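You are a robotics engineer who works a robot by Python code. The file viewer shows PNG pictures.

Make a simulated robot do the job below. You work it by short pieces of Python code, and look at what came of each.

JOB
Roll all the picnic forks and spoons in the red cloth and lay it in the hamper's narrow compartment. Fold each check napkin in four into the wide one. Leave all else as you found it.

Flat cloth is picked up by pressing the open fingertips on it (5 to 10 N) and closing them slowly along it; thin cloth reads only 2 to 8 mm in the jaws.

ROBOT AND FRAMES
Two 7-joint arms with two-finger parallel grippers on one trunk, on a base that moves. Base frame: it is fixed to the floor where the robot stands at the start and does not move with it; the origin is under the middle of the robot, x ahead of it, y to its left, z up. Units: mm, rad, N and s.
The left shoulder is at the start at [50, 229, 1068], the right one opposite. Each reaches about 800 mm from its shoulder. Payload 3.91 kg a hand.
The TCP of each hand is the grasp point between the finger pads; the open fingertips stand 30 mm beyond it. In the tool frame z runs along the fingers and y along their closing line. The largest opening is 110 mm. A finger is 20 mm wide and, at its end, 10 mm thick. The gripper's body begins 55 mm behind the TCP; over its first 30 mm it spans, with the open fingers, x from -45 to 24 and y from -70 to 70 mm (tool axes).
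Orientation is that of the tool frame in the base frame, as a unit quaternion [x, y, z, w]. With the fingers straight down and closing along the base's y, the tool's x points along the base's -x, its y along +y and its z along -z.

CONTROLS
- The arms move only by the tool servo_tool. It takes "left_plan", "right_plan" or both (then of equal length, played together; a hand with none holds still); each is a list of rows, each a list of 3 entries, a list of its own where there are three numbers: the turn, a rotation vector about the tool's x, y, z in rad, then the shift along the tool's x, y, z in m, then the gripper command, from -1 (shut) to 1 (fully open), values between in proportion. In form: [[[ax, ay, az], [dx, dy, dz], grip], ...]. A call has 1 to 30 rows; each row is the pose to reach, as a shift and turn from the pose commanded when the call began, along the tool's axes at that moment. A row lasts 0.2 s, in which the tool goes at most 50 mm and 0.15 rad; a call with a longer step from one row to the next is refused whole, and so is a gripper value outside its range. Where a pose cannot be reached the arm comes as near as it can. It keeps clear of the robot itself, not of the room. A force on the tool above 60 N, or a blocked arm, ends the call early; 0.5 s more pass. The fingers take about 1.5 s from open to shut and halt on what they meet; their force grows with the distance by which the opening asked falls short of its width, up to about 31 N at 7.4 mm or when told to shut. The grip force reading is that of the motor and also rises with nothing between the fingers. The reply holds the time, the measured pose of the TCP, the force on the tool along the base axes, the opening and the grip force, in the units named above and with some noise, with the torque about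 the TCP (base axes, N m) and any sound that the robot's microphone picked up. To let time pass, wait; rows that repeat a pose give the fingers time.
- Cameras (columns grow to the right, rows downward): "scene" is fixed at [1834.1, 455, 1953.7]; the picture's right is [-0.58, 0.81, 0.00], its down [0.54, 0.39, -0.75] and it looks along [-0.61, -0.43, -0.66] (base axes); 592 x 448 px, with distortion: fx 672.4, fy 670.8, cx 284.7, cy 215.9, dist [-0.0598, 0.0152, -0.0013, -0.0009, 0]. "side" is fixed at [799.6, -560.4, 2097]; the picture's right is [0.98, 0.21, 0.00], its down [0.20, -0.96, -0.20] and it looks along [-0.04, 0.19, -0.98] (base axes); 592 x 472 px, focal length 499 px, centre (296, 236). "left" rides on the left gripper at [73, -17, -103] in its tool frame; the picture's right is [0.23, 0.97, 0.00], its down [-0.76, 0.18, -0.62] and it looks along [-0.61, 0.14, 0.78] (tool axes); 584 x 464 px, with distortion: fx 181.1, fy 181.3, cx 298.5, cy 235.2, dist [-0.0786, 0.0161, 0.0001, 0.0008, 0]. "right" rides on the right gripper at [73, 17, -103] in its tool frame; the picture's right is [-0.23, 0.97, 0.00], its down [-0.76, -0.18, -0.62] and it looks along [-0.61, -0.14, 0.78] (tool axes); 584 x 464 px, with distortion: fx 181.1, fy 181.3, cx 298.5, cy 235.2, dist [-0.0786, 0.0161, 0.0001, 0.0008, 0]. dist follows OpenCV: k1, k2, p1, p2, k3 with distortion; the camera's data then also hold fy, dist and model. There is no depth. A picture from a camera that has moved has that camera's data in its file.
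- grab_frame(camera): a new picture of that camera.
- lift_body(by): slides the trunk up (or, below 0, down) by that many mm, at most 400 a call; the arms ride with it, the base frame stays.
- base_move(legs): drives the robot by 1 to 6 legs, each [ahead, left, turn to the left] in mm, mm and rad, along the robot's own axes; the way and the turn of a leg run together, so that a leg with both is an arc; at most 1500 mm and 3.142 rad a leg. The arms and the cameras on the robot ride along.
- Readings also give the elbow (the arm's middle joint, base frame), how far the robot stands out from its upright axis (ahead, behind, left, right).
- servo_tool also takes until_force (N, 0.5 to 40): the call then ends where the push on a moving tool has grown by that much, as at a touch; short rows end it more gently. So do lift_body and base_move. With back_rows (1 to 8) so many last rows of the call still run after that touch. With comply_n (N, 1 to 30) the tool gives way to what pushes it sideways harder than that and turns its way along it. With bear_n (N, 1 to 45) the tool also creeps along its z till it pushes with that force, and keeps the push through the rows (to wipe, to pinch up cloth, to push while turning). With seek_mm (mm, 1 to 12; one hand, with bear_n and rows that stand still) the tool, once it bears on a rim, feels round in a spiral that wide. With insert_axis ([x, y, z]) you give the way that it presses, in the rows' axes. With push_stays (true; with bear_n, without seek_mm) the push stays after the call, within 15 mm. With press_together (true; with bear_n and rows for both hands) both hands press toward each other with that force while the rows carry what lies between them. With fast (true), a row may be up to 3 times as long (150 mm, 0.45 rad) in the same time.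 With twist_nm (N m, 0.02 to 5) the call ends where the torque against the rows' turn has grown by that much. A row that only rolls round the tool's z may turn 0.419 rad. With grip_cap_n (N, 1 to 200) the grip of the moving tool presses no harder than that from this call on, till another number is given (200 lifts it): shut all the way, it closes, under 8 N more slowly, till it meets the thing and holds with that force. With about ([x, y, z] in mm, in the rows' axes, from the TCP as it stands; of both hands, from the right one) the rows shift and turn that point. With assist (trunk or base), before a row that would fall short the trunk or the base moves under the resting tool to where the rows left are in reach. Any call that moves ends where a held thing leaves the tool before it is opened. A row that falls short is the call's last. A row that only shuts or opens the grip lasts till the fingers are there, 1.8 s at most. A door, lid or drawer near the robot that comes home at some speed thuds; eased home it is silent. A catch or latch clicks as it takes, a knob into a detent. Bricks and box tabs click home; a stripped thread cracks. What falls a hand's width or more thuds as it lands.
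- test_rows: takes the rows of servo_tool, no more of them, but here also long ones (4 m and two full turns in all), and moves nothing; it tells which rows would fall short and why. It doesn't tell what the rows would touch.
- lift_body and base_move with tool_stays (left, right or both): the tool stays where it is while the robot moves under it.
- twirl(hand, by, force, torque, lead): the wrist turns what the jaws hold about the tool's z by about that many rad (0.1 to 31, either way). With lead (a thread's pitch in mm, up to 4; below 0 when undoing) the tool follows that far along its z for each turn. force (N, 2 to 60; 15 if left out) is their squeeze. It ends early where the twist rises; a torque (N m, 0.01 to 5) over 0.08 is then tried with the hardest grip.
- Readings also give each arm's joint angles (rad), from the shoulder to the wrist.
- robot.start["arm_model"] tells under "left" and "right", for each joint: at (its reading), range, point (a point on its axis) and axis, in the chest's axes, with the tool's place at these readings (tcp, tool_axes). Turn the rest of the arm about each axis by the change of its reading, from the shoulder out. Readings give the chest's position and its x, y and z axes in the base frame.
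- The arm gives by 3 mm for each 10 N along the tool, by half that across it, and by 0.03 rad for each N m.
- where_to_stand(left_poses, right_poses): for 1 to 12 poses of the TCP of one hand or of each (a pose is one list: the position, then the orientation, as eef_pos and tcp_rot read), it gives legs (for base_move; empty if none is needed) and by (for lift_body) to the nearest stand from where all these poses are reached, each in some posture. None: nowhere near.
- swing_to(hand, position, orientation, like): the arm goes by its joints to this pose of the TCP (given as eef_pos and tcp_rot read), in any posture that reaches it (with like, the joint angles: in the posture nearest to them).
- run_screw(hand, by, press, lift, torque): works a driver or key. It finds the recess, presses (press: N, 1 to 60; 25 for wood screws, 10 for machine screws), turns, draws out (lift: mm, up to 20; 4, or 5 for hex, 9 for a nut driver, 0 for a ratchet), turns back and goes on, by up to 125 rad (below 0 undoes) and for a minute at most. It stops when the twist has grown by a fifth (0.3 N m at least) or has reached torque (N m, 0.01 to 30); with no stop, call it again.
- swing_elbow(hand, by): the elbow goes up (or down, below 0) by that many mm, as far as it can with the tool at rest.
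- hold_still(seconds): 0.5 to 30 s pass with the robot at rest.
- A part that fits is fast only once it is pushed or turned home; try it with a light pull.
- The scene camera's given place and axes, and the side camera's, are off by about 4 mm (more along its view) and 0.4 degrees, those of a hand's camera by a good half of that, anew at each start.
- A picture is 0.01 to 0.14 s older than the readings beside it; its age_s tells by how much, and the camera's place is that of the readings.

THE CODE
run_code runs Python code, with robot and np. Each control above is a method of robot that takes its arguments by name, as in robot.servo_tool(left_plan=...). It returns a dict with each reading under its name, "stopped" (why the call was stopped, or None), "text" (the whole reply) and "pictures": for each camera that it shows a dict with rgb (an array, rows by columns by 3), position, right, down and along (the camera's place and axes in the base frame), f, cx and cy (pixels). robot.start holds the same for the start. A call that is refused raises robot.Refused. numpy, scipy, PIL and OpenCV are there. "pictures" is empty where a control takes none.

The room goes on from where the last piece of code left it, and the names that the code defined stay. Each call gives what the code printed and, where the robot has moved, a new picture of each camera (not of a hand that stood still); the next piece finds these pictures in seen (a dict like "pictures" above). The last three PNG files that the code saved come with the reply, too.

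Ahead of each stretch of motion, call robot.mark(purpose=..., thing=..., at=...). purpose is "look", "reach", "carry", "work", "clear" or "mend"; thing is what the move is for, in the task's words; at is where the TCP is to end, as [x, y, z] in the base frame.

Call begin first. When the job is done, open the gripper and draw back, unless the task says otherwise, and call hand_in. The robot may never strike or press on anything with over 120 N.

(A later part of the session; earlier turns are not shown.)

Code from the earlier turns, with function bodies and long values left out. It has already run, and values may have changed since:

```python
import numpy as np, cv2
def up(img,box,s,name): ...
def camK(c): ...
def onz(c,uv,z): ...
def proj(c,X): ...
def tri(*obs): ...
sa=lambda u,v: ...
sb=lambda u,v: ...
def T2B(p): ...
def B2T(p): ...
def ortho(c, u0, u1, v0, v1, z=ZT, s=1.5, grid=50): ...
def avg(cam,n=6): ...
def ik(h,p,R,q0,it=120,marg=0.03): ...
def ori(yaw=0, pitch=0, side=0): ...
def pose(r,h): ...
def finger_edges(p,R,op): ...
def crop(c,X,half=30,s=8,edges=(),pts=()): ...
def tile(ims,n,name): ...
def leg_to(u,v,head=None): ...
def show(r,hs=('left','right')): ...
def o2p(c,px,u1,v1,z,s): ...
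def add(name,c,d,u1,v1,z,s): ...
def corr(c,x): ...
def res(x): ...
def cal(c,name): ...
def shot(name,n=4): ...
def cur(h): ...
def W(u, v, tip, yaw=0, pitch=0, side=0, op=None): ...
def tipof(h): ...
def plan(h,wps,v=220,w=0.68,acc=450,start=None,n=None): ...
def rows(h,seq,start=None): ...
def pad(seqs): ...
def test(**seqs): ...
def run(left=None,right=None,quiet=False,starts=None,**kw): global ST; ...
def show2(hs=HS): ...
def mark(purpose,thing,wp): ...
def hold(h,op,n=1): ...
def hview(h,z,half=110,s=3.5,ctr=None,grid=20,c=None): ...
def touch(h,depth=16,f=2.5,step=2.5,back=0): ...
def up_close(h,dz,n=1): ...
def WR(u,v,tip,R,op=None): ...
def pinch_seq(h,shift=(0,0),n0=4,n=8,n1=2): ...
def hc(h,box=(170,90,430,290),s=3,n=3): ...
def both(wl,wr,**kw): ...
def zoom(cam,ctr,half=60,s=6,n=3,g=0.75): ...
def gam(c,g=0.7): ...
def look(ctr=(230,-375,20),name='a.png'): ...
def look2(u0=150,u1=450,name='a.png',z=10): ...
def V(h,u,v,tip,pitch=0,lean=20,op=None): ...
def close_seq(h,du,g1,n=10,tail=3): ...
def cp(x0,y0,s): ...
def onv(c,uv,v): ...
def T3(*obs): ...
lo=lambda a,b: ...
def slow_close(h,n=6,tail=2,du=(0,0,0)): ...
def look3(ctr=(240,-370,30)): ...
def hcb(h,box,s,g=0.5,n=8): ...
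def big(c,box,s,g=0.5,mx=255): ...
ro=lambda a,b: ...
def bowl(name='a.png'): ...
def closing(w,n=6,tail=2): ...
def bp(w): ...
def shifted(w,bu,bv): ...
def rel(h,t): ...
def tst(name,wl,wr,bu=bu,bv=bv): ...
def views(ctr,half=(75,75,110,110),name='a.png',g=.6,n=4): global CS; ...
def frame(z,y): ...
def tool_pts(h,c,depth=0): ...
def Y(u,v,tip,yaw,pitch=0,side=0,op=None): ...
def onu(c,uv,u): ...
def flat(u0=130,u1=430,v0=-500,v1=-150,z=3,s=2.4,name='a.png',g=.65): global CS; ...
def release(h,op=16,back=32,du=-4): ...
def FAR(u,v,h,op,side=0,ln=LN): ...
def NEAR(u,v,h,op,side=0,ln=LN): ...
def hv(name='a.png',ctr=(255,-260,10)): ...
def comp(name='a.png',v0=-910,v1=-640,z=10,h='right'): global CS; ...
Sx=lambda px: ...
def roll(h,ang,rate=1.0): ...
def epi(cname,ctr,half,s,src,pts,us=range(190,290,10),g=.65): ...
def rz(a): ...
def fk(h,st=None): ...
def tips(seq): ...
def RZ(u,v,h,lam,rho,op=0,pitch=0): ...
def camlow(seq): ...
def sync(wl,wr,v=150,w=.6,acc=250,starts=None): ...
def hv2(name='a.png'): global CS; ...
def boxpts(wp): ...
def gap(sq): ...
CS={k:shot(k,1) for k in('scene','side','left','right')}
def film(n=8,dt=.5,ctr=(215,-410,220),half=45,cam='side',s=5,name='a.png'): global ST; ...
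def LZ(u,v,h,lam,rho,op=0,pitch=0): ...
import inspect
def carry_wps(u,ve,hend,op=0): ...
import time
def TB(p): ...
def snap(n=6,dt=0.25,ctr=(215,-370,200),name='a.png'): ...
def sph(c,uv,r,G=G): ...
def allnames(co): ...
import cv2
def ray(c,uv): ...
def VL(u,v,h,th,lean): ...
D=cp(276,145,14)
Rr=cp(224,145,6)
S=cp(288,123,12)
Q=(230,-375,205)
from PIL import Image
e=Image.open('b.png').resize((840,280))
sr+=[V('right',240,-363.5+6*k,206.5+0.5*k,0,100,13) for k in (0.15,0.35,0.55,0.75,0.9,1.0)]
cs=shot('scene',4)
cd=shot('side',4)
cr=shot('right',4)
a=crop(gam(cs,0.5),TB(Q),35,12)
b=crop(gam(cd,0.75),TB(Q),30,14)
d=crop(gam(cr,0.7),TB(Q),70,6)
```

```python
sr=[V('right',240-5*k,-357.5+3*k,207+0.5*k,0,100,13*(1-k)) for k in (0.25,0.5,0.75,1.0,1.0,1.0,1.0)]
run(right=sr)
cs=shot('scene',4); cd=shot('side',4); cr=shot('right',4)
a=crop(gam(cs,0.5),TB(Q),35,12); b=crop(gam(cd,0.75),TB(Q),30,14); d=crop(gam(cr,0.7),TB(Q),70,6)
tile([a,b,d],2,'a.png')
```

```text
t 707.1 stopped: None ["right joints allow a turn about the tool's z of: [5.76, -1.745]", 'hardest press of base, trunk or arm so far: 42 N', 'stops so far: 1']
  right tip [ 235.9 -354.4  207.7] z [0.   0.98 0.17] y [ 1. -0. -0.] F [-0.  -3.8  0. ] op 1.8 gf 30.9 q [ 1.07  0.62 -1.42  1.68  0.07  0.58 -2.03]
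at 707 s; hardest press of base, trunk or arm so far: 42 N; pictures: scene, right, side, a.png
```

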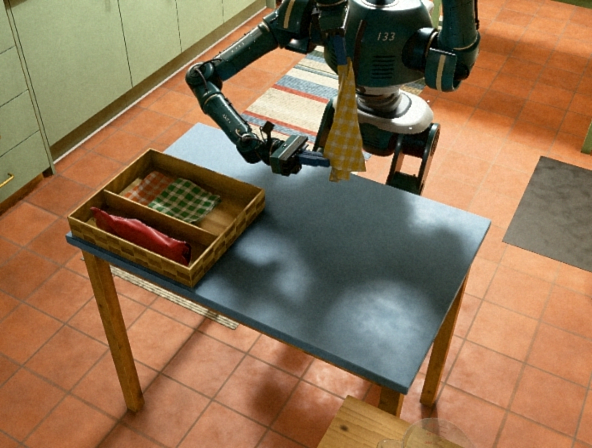

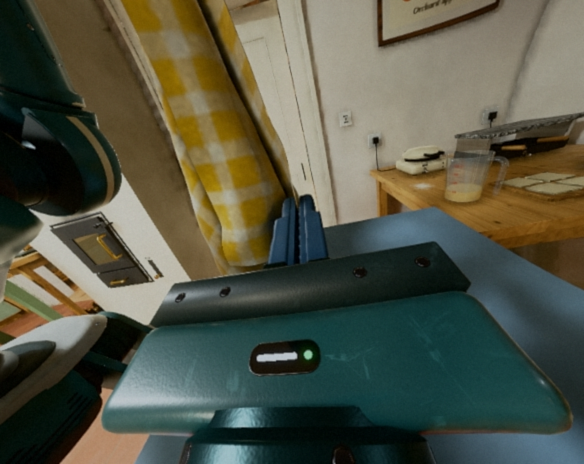

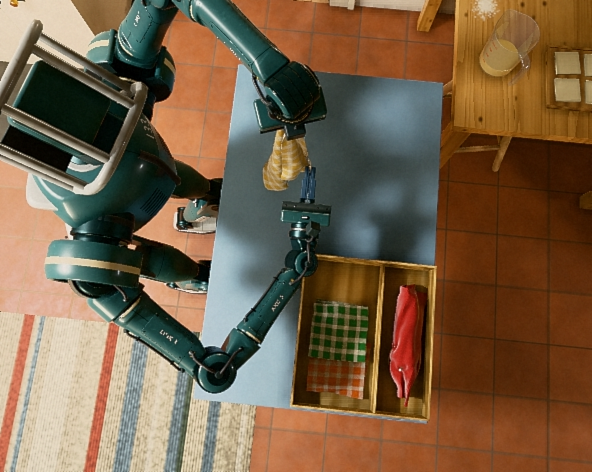

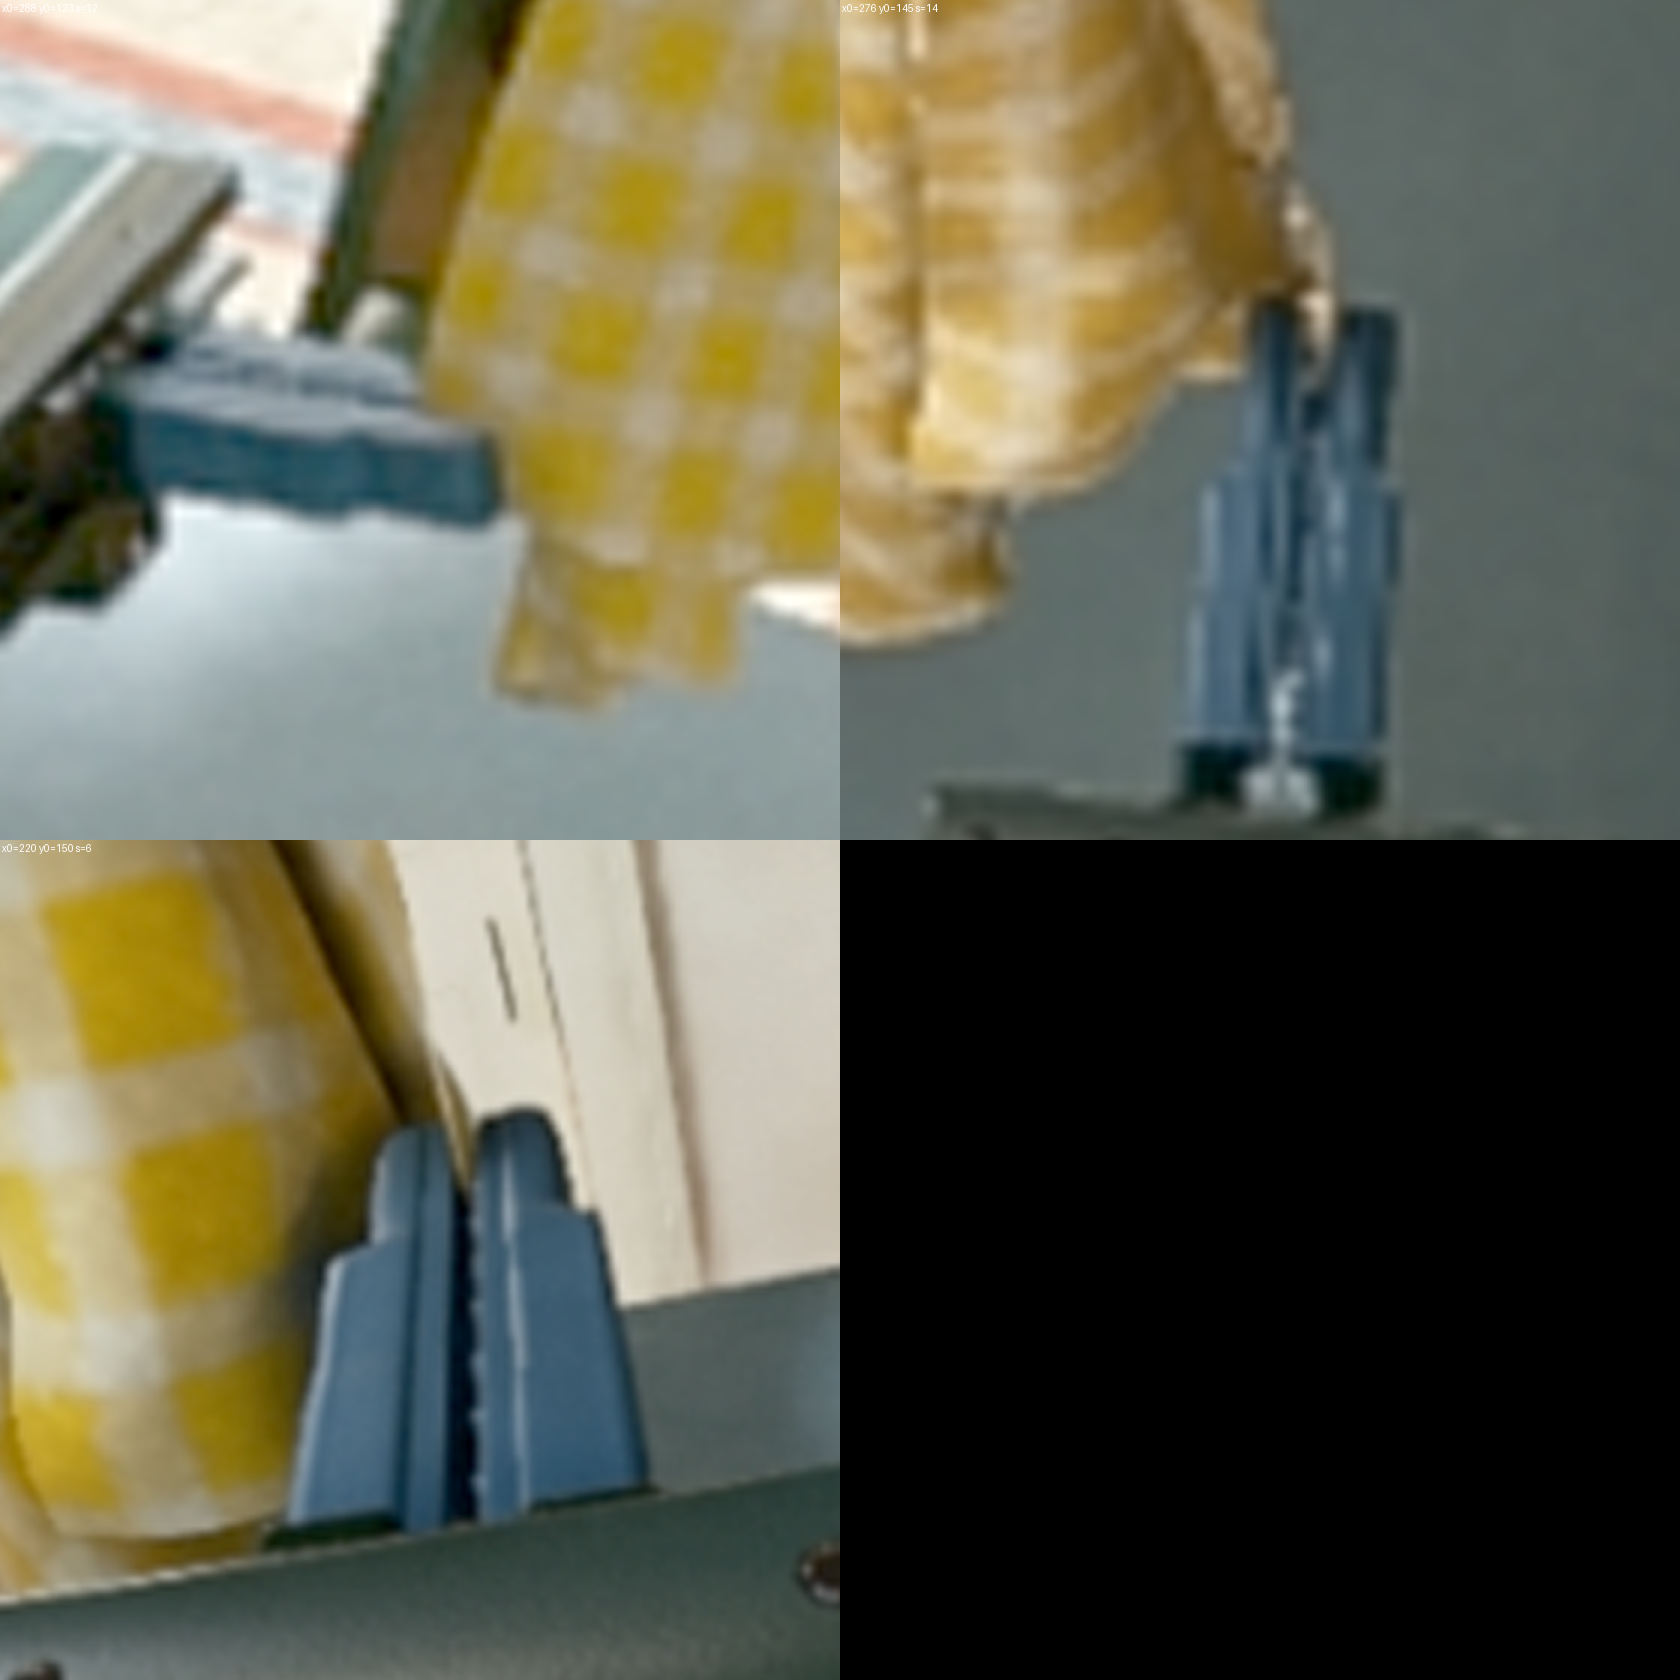

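```python
wl=[VL(185,-318,440,145,13),VL(175,-268,425,88,16),VL(165,-218,378,38,19),VL(160,-183,316,0,22)]
wr=[V('right',216,-398,240,0,86,0),V('right',190,-424,290,0,62,0),V('right',168,-434,313,0,39,0),V('right',160,-438,318,0,22,0)]
sq=sync(wl,wr,v=150,w=0.66,acc=200)
print(len(sq['left'])); test(**sq); print(gap(sq))
print(np.linalg.norm(tips(sq['left'])-tips(sq['right']),axis=1).round())
```

```text
29
29 rows: left hand would fall short: row 26, 27, 28, 29 (row 26: joint 3, 7 at its end (1 is at the shoulder); short by 7.0 mm and 2.513 rad; another posture of the arm reaches the last pose; with assist the robot looks for a place from which the rows are in reach)
[247, 245, 241, 236, 228, 220, 214, 206, 197, 187, 179, 172, 168, 167, 170, 171, 170, 168, 168, 170, 174, 180, 178, 175, 173, 173, 175, 177, 178]
[236. 234. 231. 228. 225. 222. 220. 218. 217. 214. 212. 209. 207. 206.
 206. 207. 208. 210. 212. 215. 218. 222. 227. 232. 237. 243. 249. 253.
 255.]
at 707 s; hardest press of base, trunk or arm so far: 42 N; pictures: scene, side
```

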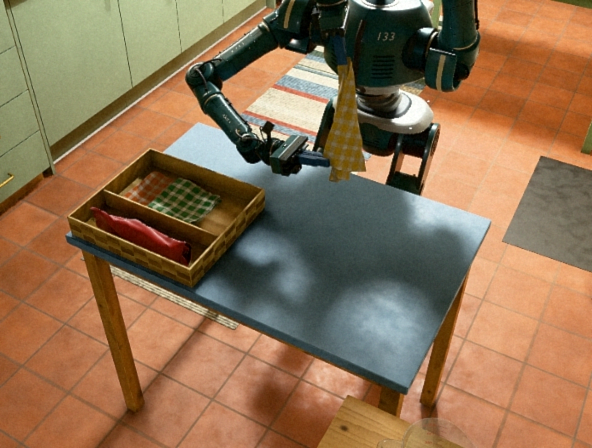

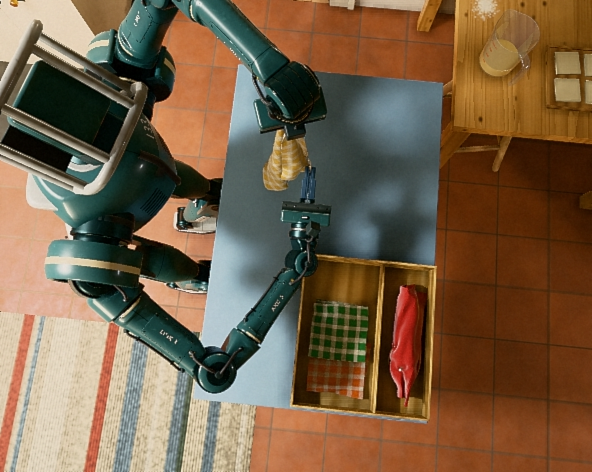

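```python
am=robot.start['arm_model']['left']
print([np.round(j['range'],2) for j in (am['joints'] if 'joints' in am else am)] if isinstance(am,(list,dict)) else am)
def trial(wl,wr,**kw):
    sq=sync(wl,wr,v=150,w=0.66,acc=200)
    print(len(sq['left']),'maxd',np.linalg.norm(tips(sq['left'])-tips(sq['right']),axis=1).max().round(),'gap',min(gap(sq)),end=' : '); test(**sq); return sq
wl=[VL(200,-335,440,140,15),VL(205,-305,435,75,20),VL(190,-245,395,20,22),VL(160,-183,316,0,22)]
wr=[V('right',225,-405,238,0,88,0),V('right',205,-435,280,0,66,0),V('right',180,-438,312,0,42,0),V('right',160,-438,318,0,22,0)]
sqA=trial(wl,wr)
wl=[VL(205,-335,440,140,18),VL(215,-305,435,75,25),VL(200,-245,395,20,28),VL(165,-183,316,0,28)]
sqB=trial(wl,wr)
```

```text
Traceback (most recent call last):
  File "code265", line 2, in <module>
    print([np.round(j['range'],2) for j in (am['joints'] if 'joints' in am else am)] if isinstance(am,(list,dict)) else am)
                    ~^^^^^^^^^
TypeError: string indices must be integers, not 'str'
at 707 s; hardest press of base, trunk or arm so far: 42 N; pictures: none, as the robot has not moved
```

```python
print({k:v for k,v in am.items() if k in ('range','at')})
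def trial(wl,wr,**kw):
    sq=sync(wl,wr,v=150,w=0.66,acc=200)
    print(len(sq['left']),'maxd',np.linalg.norm(tips(sq['left'])-tips(sq['right']),axis=1).max().round(),'gap',min(gap(sq)),end=' : '); test(**sq); return sq
wl=[VL(200,-335,440,140,15),VL(205,-305,435,75,20),VL(190,-245,395,20,22),VL(160,-183,316,0,22)]
wr=[V('right',225,-405,238,0,88,0),V('right',205,-435,280,0,66,0),V('right',180,-438,312,0,42,0),V('right',160,-438,318,0,22,0)]
sqA=trial(wl,wr)
wl=[VL(205,-335,440,140,18),VL(215,-305,435,75,25),VL(200,-245,395,20,28),VL(165,-183,316,0,28)]
sqB=trial(wl,wr)
```

```text
{'at': [1.9073, 0.48956, -1.56242, 1.37637, -1.309, 1.79315, -2.21884], 'range': [[-1.15192, 2.96706], [-0.40143, 2.56563], [-2.56563, 2.56563], [0.03491, 2.51327], [-2.86234, 2.86234], [-2.00713, 2.00713], [-3.00197, 3.00197]]}
30 maxd 255.0 gap 169 : 30 rows: left hand would fall short: row 26, 27, 28, 29, 30 (row 26: joint 3, 7 at its end (1 is at the shoulder); short by 11.0 mm and 2.443 rad; another posture of the arm reaches the last pose; with assist the robot looks for a place from which the rows are in reach)
30 maxd 255.0 gap 171 : 30 rows: left hand would fall short: row 26, 27, 28, 29, 30 (row 26: joint 3, 7 at its end (1 is at the shoulder); short by 11.0 mm and 2.426 rad; another posture of the arm reaches the last pose; with assist the robot looks for a place from which the rows are in reach)
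at 707 s; hardest press of base, trunk or arm so far: 42 N; pictures: scene, side
```

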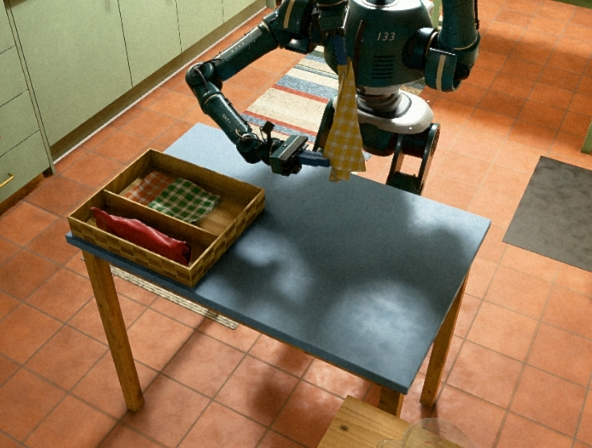

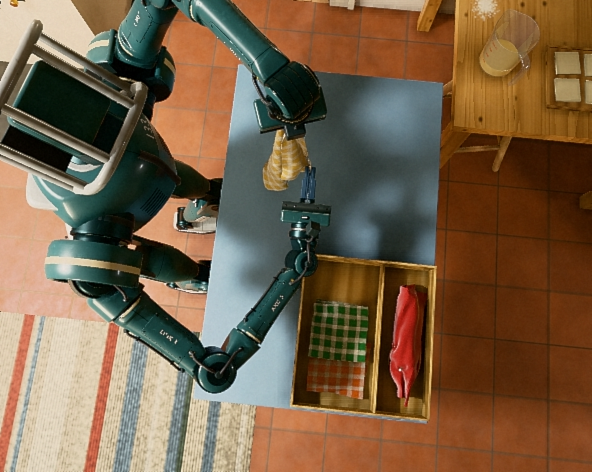

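```python
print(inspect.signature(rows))
if '_rows0' not in globals(): _rows0=rows
def rows(*a,**k):
    out=_rows0(*a,**k)
    prev=np.zeros(3)
    for r in out:
        rv=np.array(r[0],float); n=np.linalg.norm(rv)
        if n>1e-6:
            alt=rv*(1-2*np.pi/n)
            if np.linalg.norm(alt-prev)<np.linalg.norm(rv-prev): rv=alt
        r[0]=[float(x) for x in rv]; prev=rv
    return out
wl=[VL(185,-318,440,145,13),VL(175,-268,425,88,16),VL(165,-218,378,38,19),VL(160,-183,316,0,22)]
wr=[V('right',216,-398,240,0,86,0),V('right',190,-424,290,0,62,0),V('right',168,-434,313,0,39,0),V('right',160,-438,318,0,22,0)]
sq=trial(wl,wr)
```

```text
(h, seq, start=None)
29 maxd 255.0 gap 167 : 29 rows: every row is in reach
at 707 s; hardest press of base, trunk or arm so far: 42 N; pictures: scene, side
```

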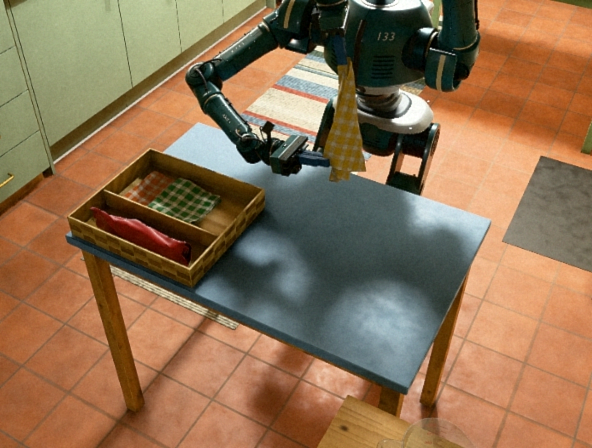

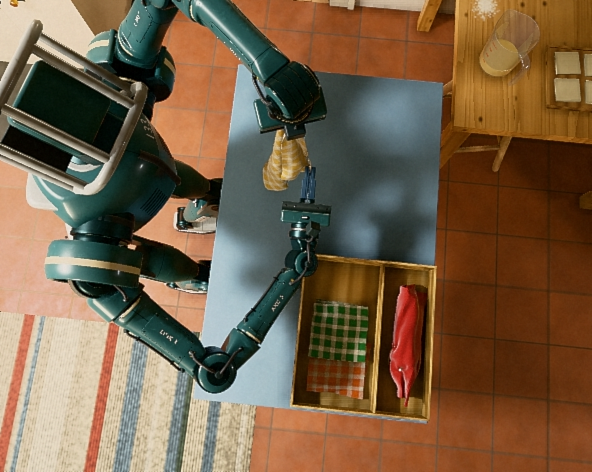

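```python
mark('work','yellow check napkin',wr[-1])
run(**sq)
time.sleep(1.0)
views((160,-315,200),(105,95,200,200),'a.png',g=0.6,n=2)
```

```text
t 713.6 stopped: None ["left joints allow a turn about the tool's z of: [2.269, -4.014]", "right joints allow a turn about the tool's z of: [4.014, -2.793]", 'hardest press of base, trunk or arm so far: 42 N', 'stops so far: 1']
  left tip [ 159.  -183.6  315.4] z [-0.   -0.37 -0.93] y [-1. -0.  0.] F [-0.1 -0.8  0.7] op 1.8 gf 30.8 q [ 2.19  1.18 -1.67  1.9  -0.91  1.66 -0.73]
  right tip [ 159.2 -437.2  318.5] z [ 0.    0.37 -0.93] y [ 1. -0. -0.] F [ 0.2 -1.  -0.5] op 1.8 gf 30.9 q [ 2.58  0.43 -2.14  1.85 -0.49  1.05 -0.59]
at 714 s; hardest press of base, trunk or arm so far: 42 N; pictures: scene, right, left, side, a.png
```

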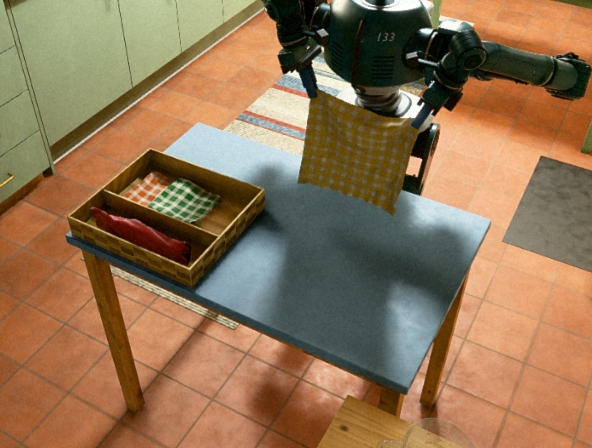

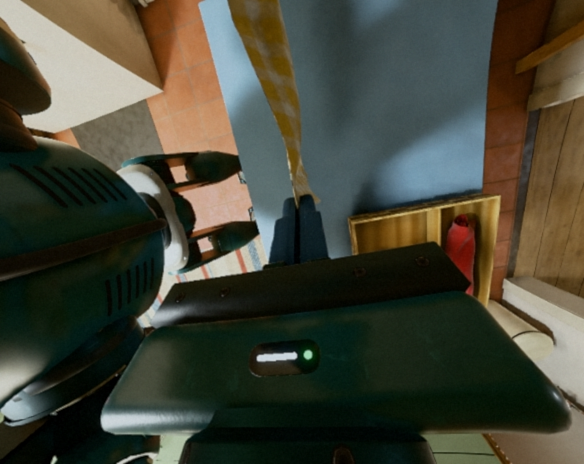

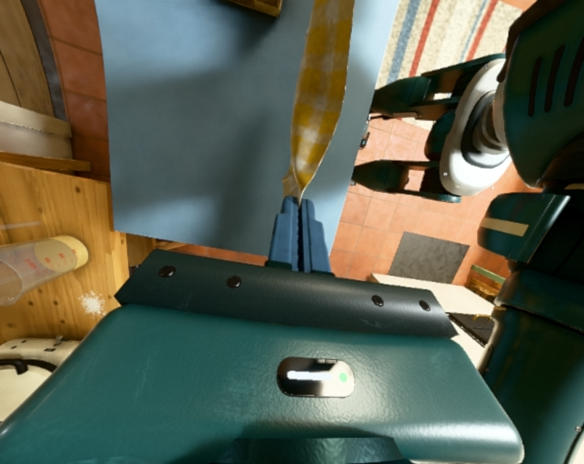

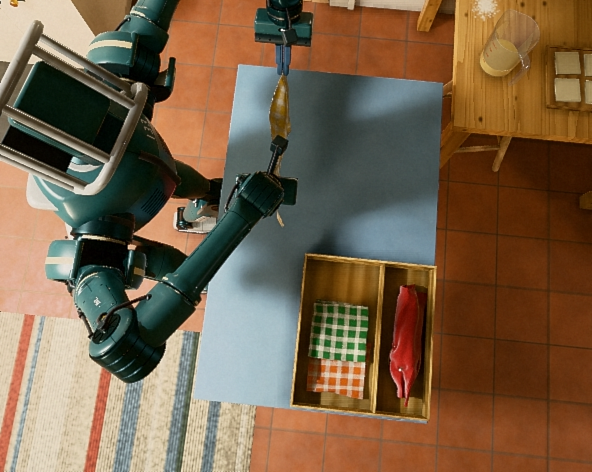

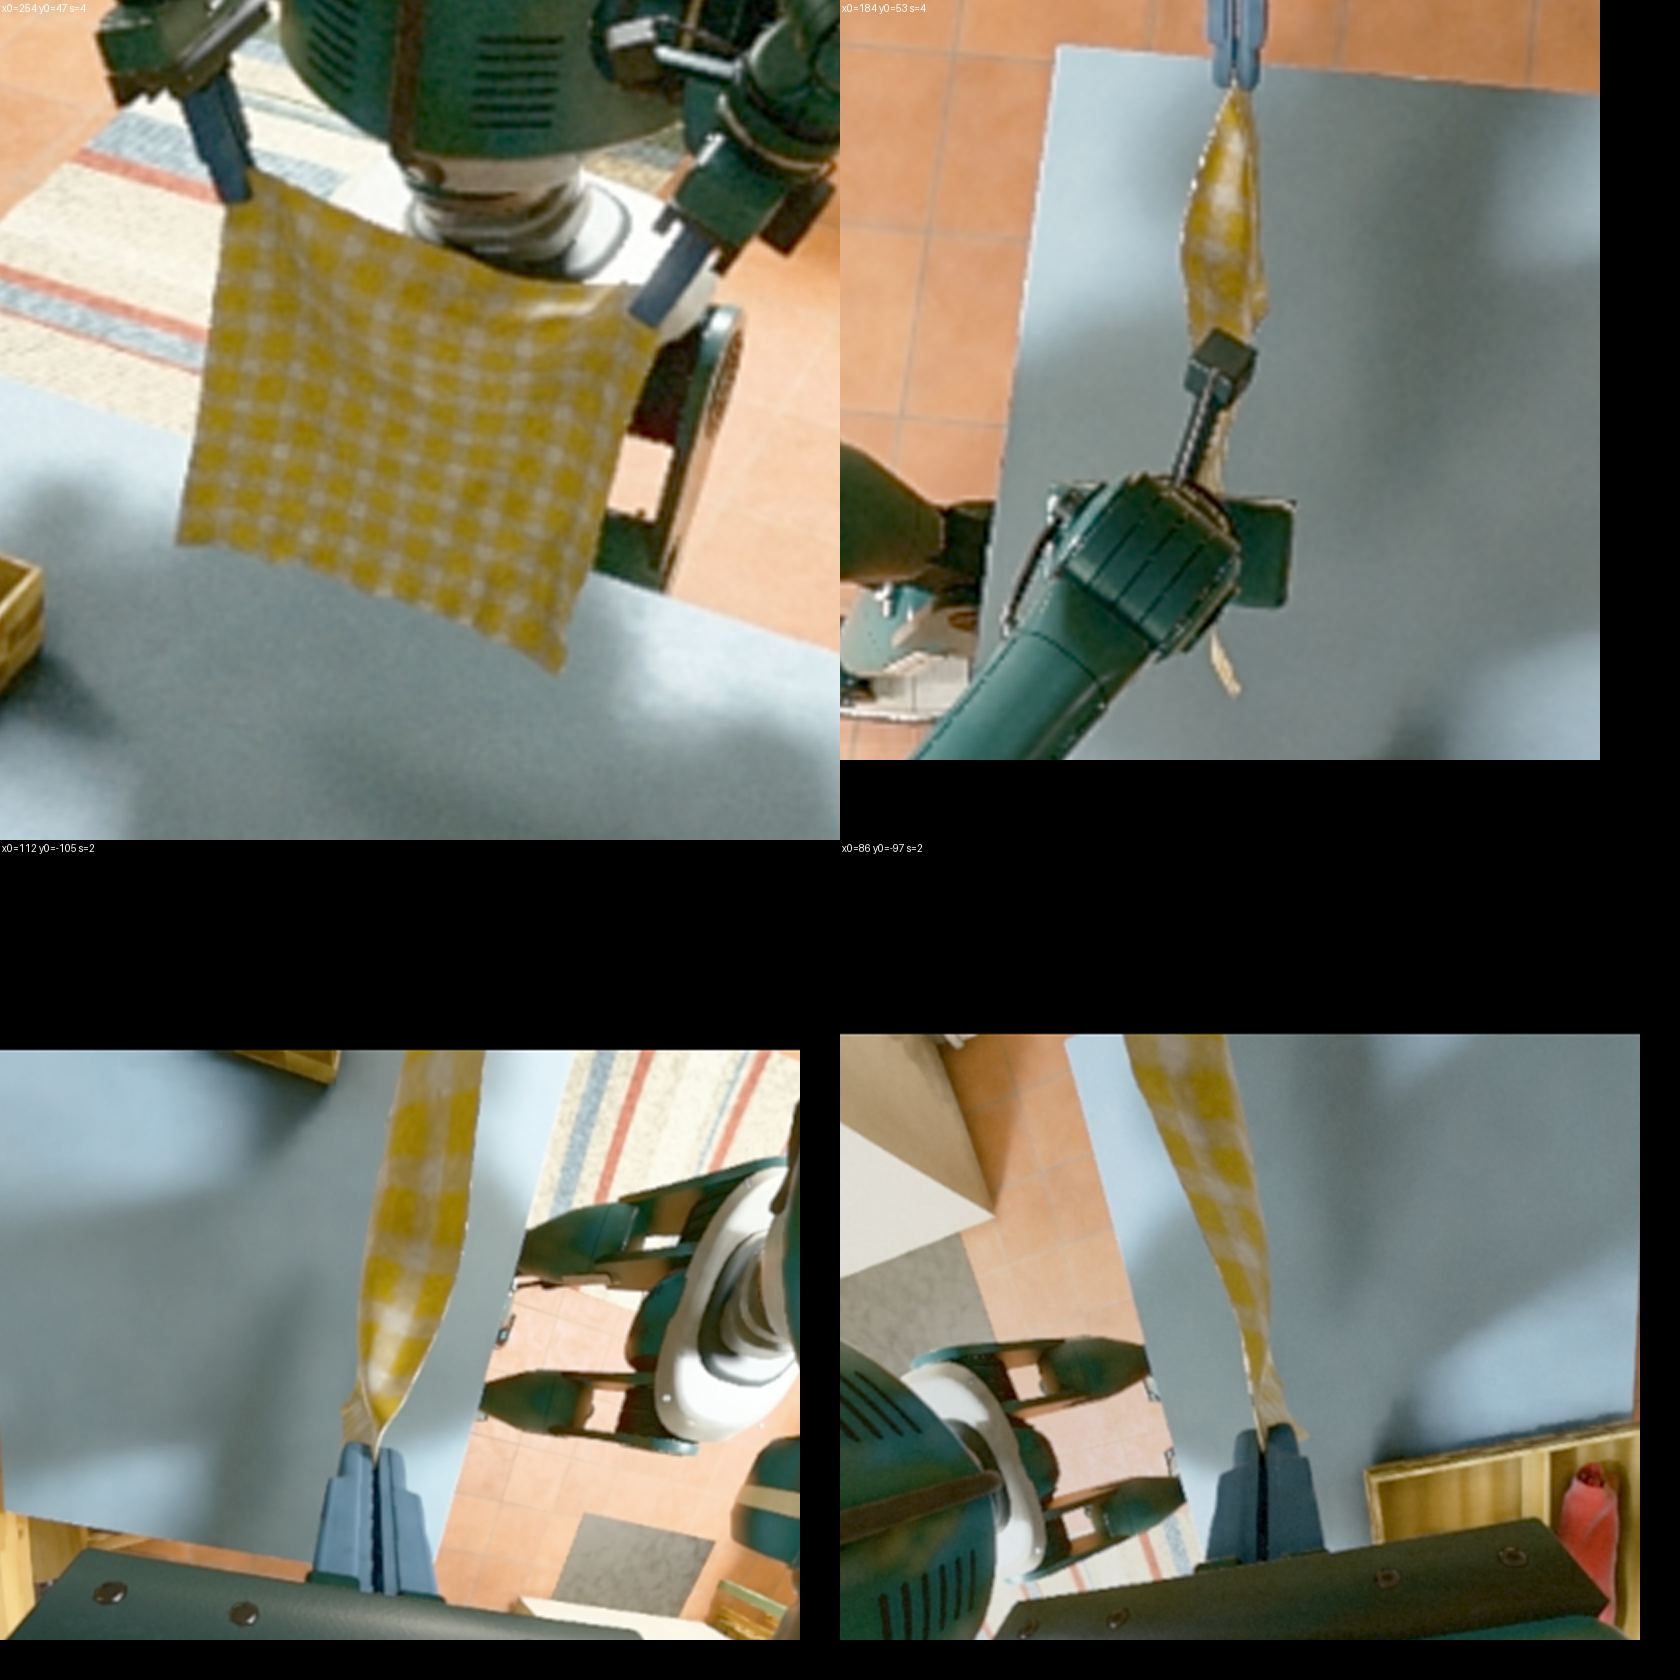

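```python
S=cp(254,47,4); D=cp(184,53,4); cs=CS['scene']; cd=CS['side']
br=T3((cs,S(178,545)),(cd,D(398,692))); bl=T3((cs,S(562,676)),(cd,D(425,305)))
print(br,bl,np.linalg.norm(br[0]-bl[0]))
print('tops',onu(cs,S(222,205),160).round(),onu(cs,S(250,168),160).round(),onu(cs,S(660,328),160).round(),onu(cs,S(630,285),160).round())
print('mid bottom',onu(cs,S(375,582),160).round(),'mid top',onu(cs,S(440,248),140).round())
# side-on picture of the hanging plane
def vplane(c,u0=160,v0=-480,v1=-150,h0=20,h1=360,s=2.5):
    vv,hh=np.meshgrid(np.linspace(v1,v0,int((v1-v0)*s)),np.linspace(h1,h0,int((h1-h0)*s)))
    X=np.array([TB((u0,a_,b_)) for a_,b_ in ((0,0),(1,0),(0,1))])
    P=X[0]+vv[...,None]*(X[1]-X[0])+hh[...,None]*(X[2]-X[0])
    uv=proj(c,P.reshape(-1,3)).reshape(vv.shape+(2,)).astype(np.float32)
    im=cv2.remap(np.asarray(c['rgb']).astype(np.uint8),uv[...,0],uv[...,1],cv2.INTER_CUBIC)
    for x in range(v0+30,v1,50): cv2.line(im,(int((v1-x)*s),0),(int((v1-x)*s),im.shape[0]),(255,255,255),1); cv2.putText(im,str(x),(int((v1-x)*s)+2,12),0,0.4,(255,255,0))
    for y in range(50,h1,50): cv2.line(im,(0,int((h1-y)*s)),(im.shape[1],int((h1-y)*s)),(255,255,255),1); cv2.putText(im,str(y),(2,int((h1-y)*s)-2),0,0.4,(255,255,0))
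    return Image.fromarray(im)
vplane(gam(shot('scene',6),0.6)).save('a.png')
```

```text
(array([ 182.8, -465.1,   61. ]), [0.5, 0.5]) (array([ 173.5, -201.8,   54.9]), [0.1, 0.1]) 263.5347984612279
tops [ 160. -451.  308.] [ 160. -434.  338.] [ 160. -179.  312.] [ 160. -199.  333.]
mid bottom [ 160. -336.   66.] mid top [ 140. -320.  308.]
at 714 s; hardest press of base, trunk or arm so far: 42 N; pictures: a.png
```

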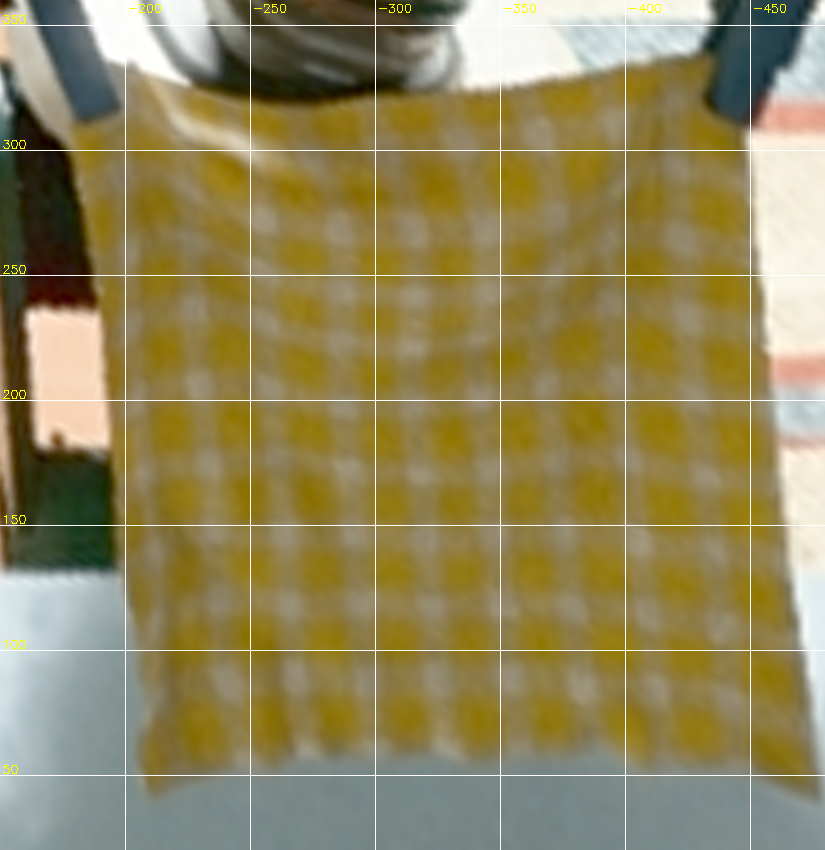

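```python
print(np.round(V('right',200,-440,100,30,22)[1],2))
dr=[(168,275,0),(196,255,-4),(228,229,-8),(268,188,-10),(315,138,-8),(353,94,0)]
wl=[V('left',u,-181.5,h-2,p,22,0) for u,h,p in dr]
wr=[V('right',u,-440,h,p,22,0) for u,h,p in dr]
sq=sync(wl,wr,v=130,w=0.5,acc=220)
print(len(sq['left'])); test(**sq); print(min(gap(sq))); print(tips(sq['right']).round())
rt=[(315,109,8),(262,96,16),(222,60,24),(188,16,30)]
wl2=[V('left',u,v,h-2,p,22,0) for (u,h,p),v in zip(rt,(-175,-172,-172,-173))]
wr2=[V('right',u,v,h,p,22,0) for (u,h,p),v in zip(rt,(-433,-430,-430,-431))]
sq2=sync(wl2,wr2,v=100,w=0.5,acc=200,starts={'left':wl[-1],'right':wr[-1]})
test(left=sq['left']+sq2['left'],right=sq['right']+sq2['right']); print(camlow(sq2['right'])[-1])
```

```text
[[-0.19  0.87  0.46]
 [ 0.93  0.    0.37]
 [ 0.32  0.5  -0.8 ]]
14
14 rows: every row is in reach
177
[[ 160. -438.  310.]
 [ 162. -439.  292.]
 [ 172. -440.  270.]
 [ 192. -440.  257.]
 [ 212. -440.  243.]
 [ 230. -440.  227.]
 [ 248. -440.  209.]
 [ 265. -440.  191.]
 [ 283. -440.  172.]
 [ 301. -440.  154.]
 [ 318. -440.  135.]
 [ 335. -440.  115.]
 [ 347. -440.  101.]
 [ 353. -440.   94.]]
27 rows: every row is in reach
(32, None)
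at 714 s; hardest press of base, trunk or arm so far: 42 N; pictures: scene, side
```

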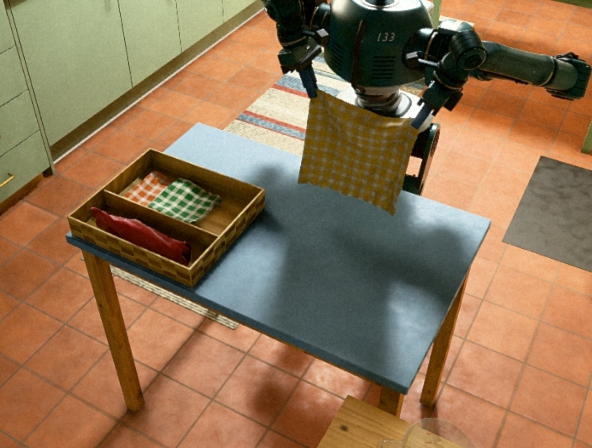

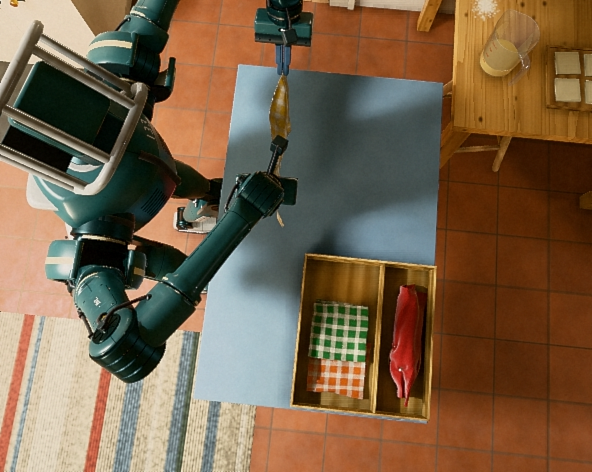

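```python
dr=[(163,280,0),(184,262,-4),(213,248,-8),(243,222,-10),(277,185,-10),(320,137,-8),(357,94,0)]
wl=[V('left',u,-181.5,h-2,p,22,0) for u,h,p in dr]
wr=[V('right',u,-440,h,p,22,0) for u,h,p in dr]
sq=sync(wl,wr,v=125,w=0.5,acc=220)
mark('work','yellow check napkin',wr[-1])
run(**sq)
flat(130,430,-480,-140,z=2,s=2.4,name='a.png')
views((280,-310,40),(80,80,200,200),'b.png',g=0.6,n=3)
```

```text
t 717.6 stopped: None ["left joints allow a turn about the tool's z of: [1.745, -4.538]", "right joints allow a turn about the tool's z of: [4.189, -2.094]", 'hardest press of base, trunk or arm so far: 42 N', 'stops so far: 1']
  left tip [ 356.8 -182.2   92.1] z [-0.   -0.38 -0.93] y [-1.  0.  0.] F [-0.4 -0.7  0.9] op 1.8 gf 31.6 q [ 1.66  0.75 -1.84  1.18 -1.06  1.27 -1.26]
  right tip [ 357.4 -440.    94.5] z [ 0.    0.38 -0.93] y [1. 0. 0.] F [ 0.3 -0.9 -0.3] op 1.8 gf 31.1 q [ 1.84  0.19 -2.2   1.13 -0.7   0.96 -1.  ]
at 718 s; hardest press of base, trunk or arm so far: 42 N; pictures: scene, right, left, side, a.png, b.png
```

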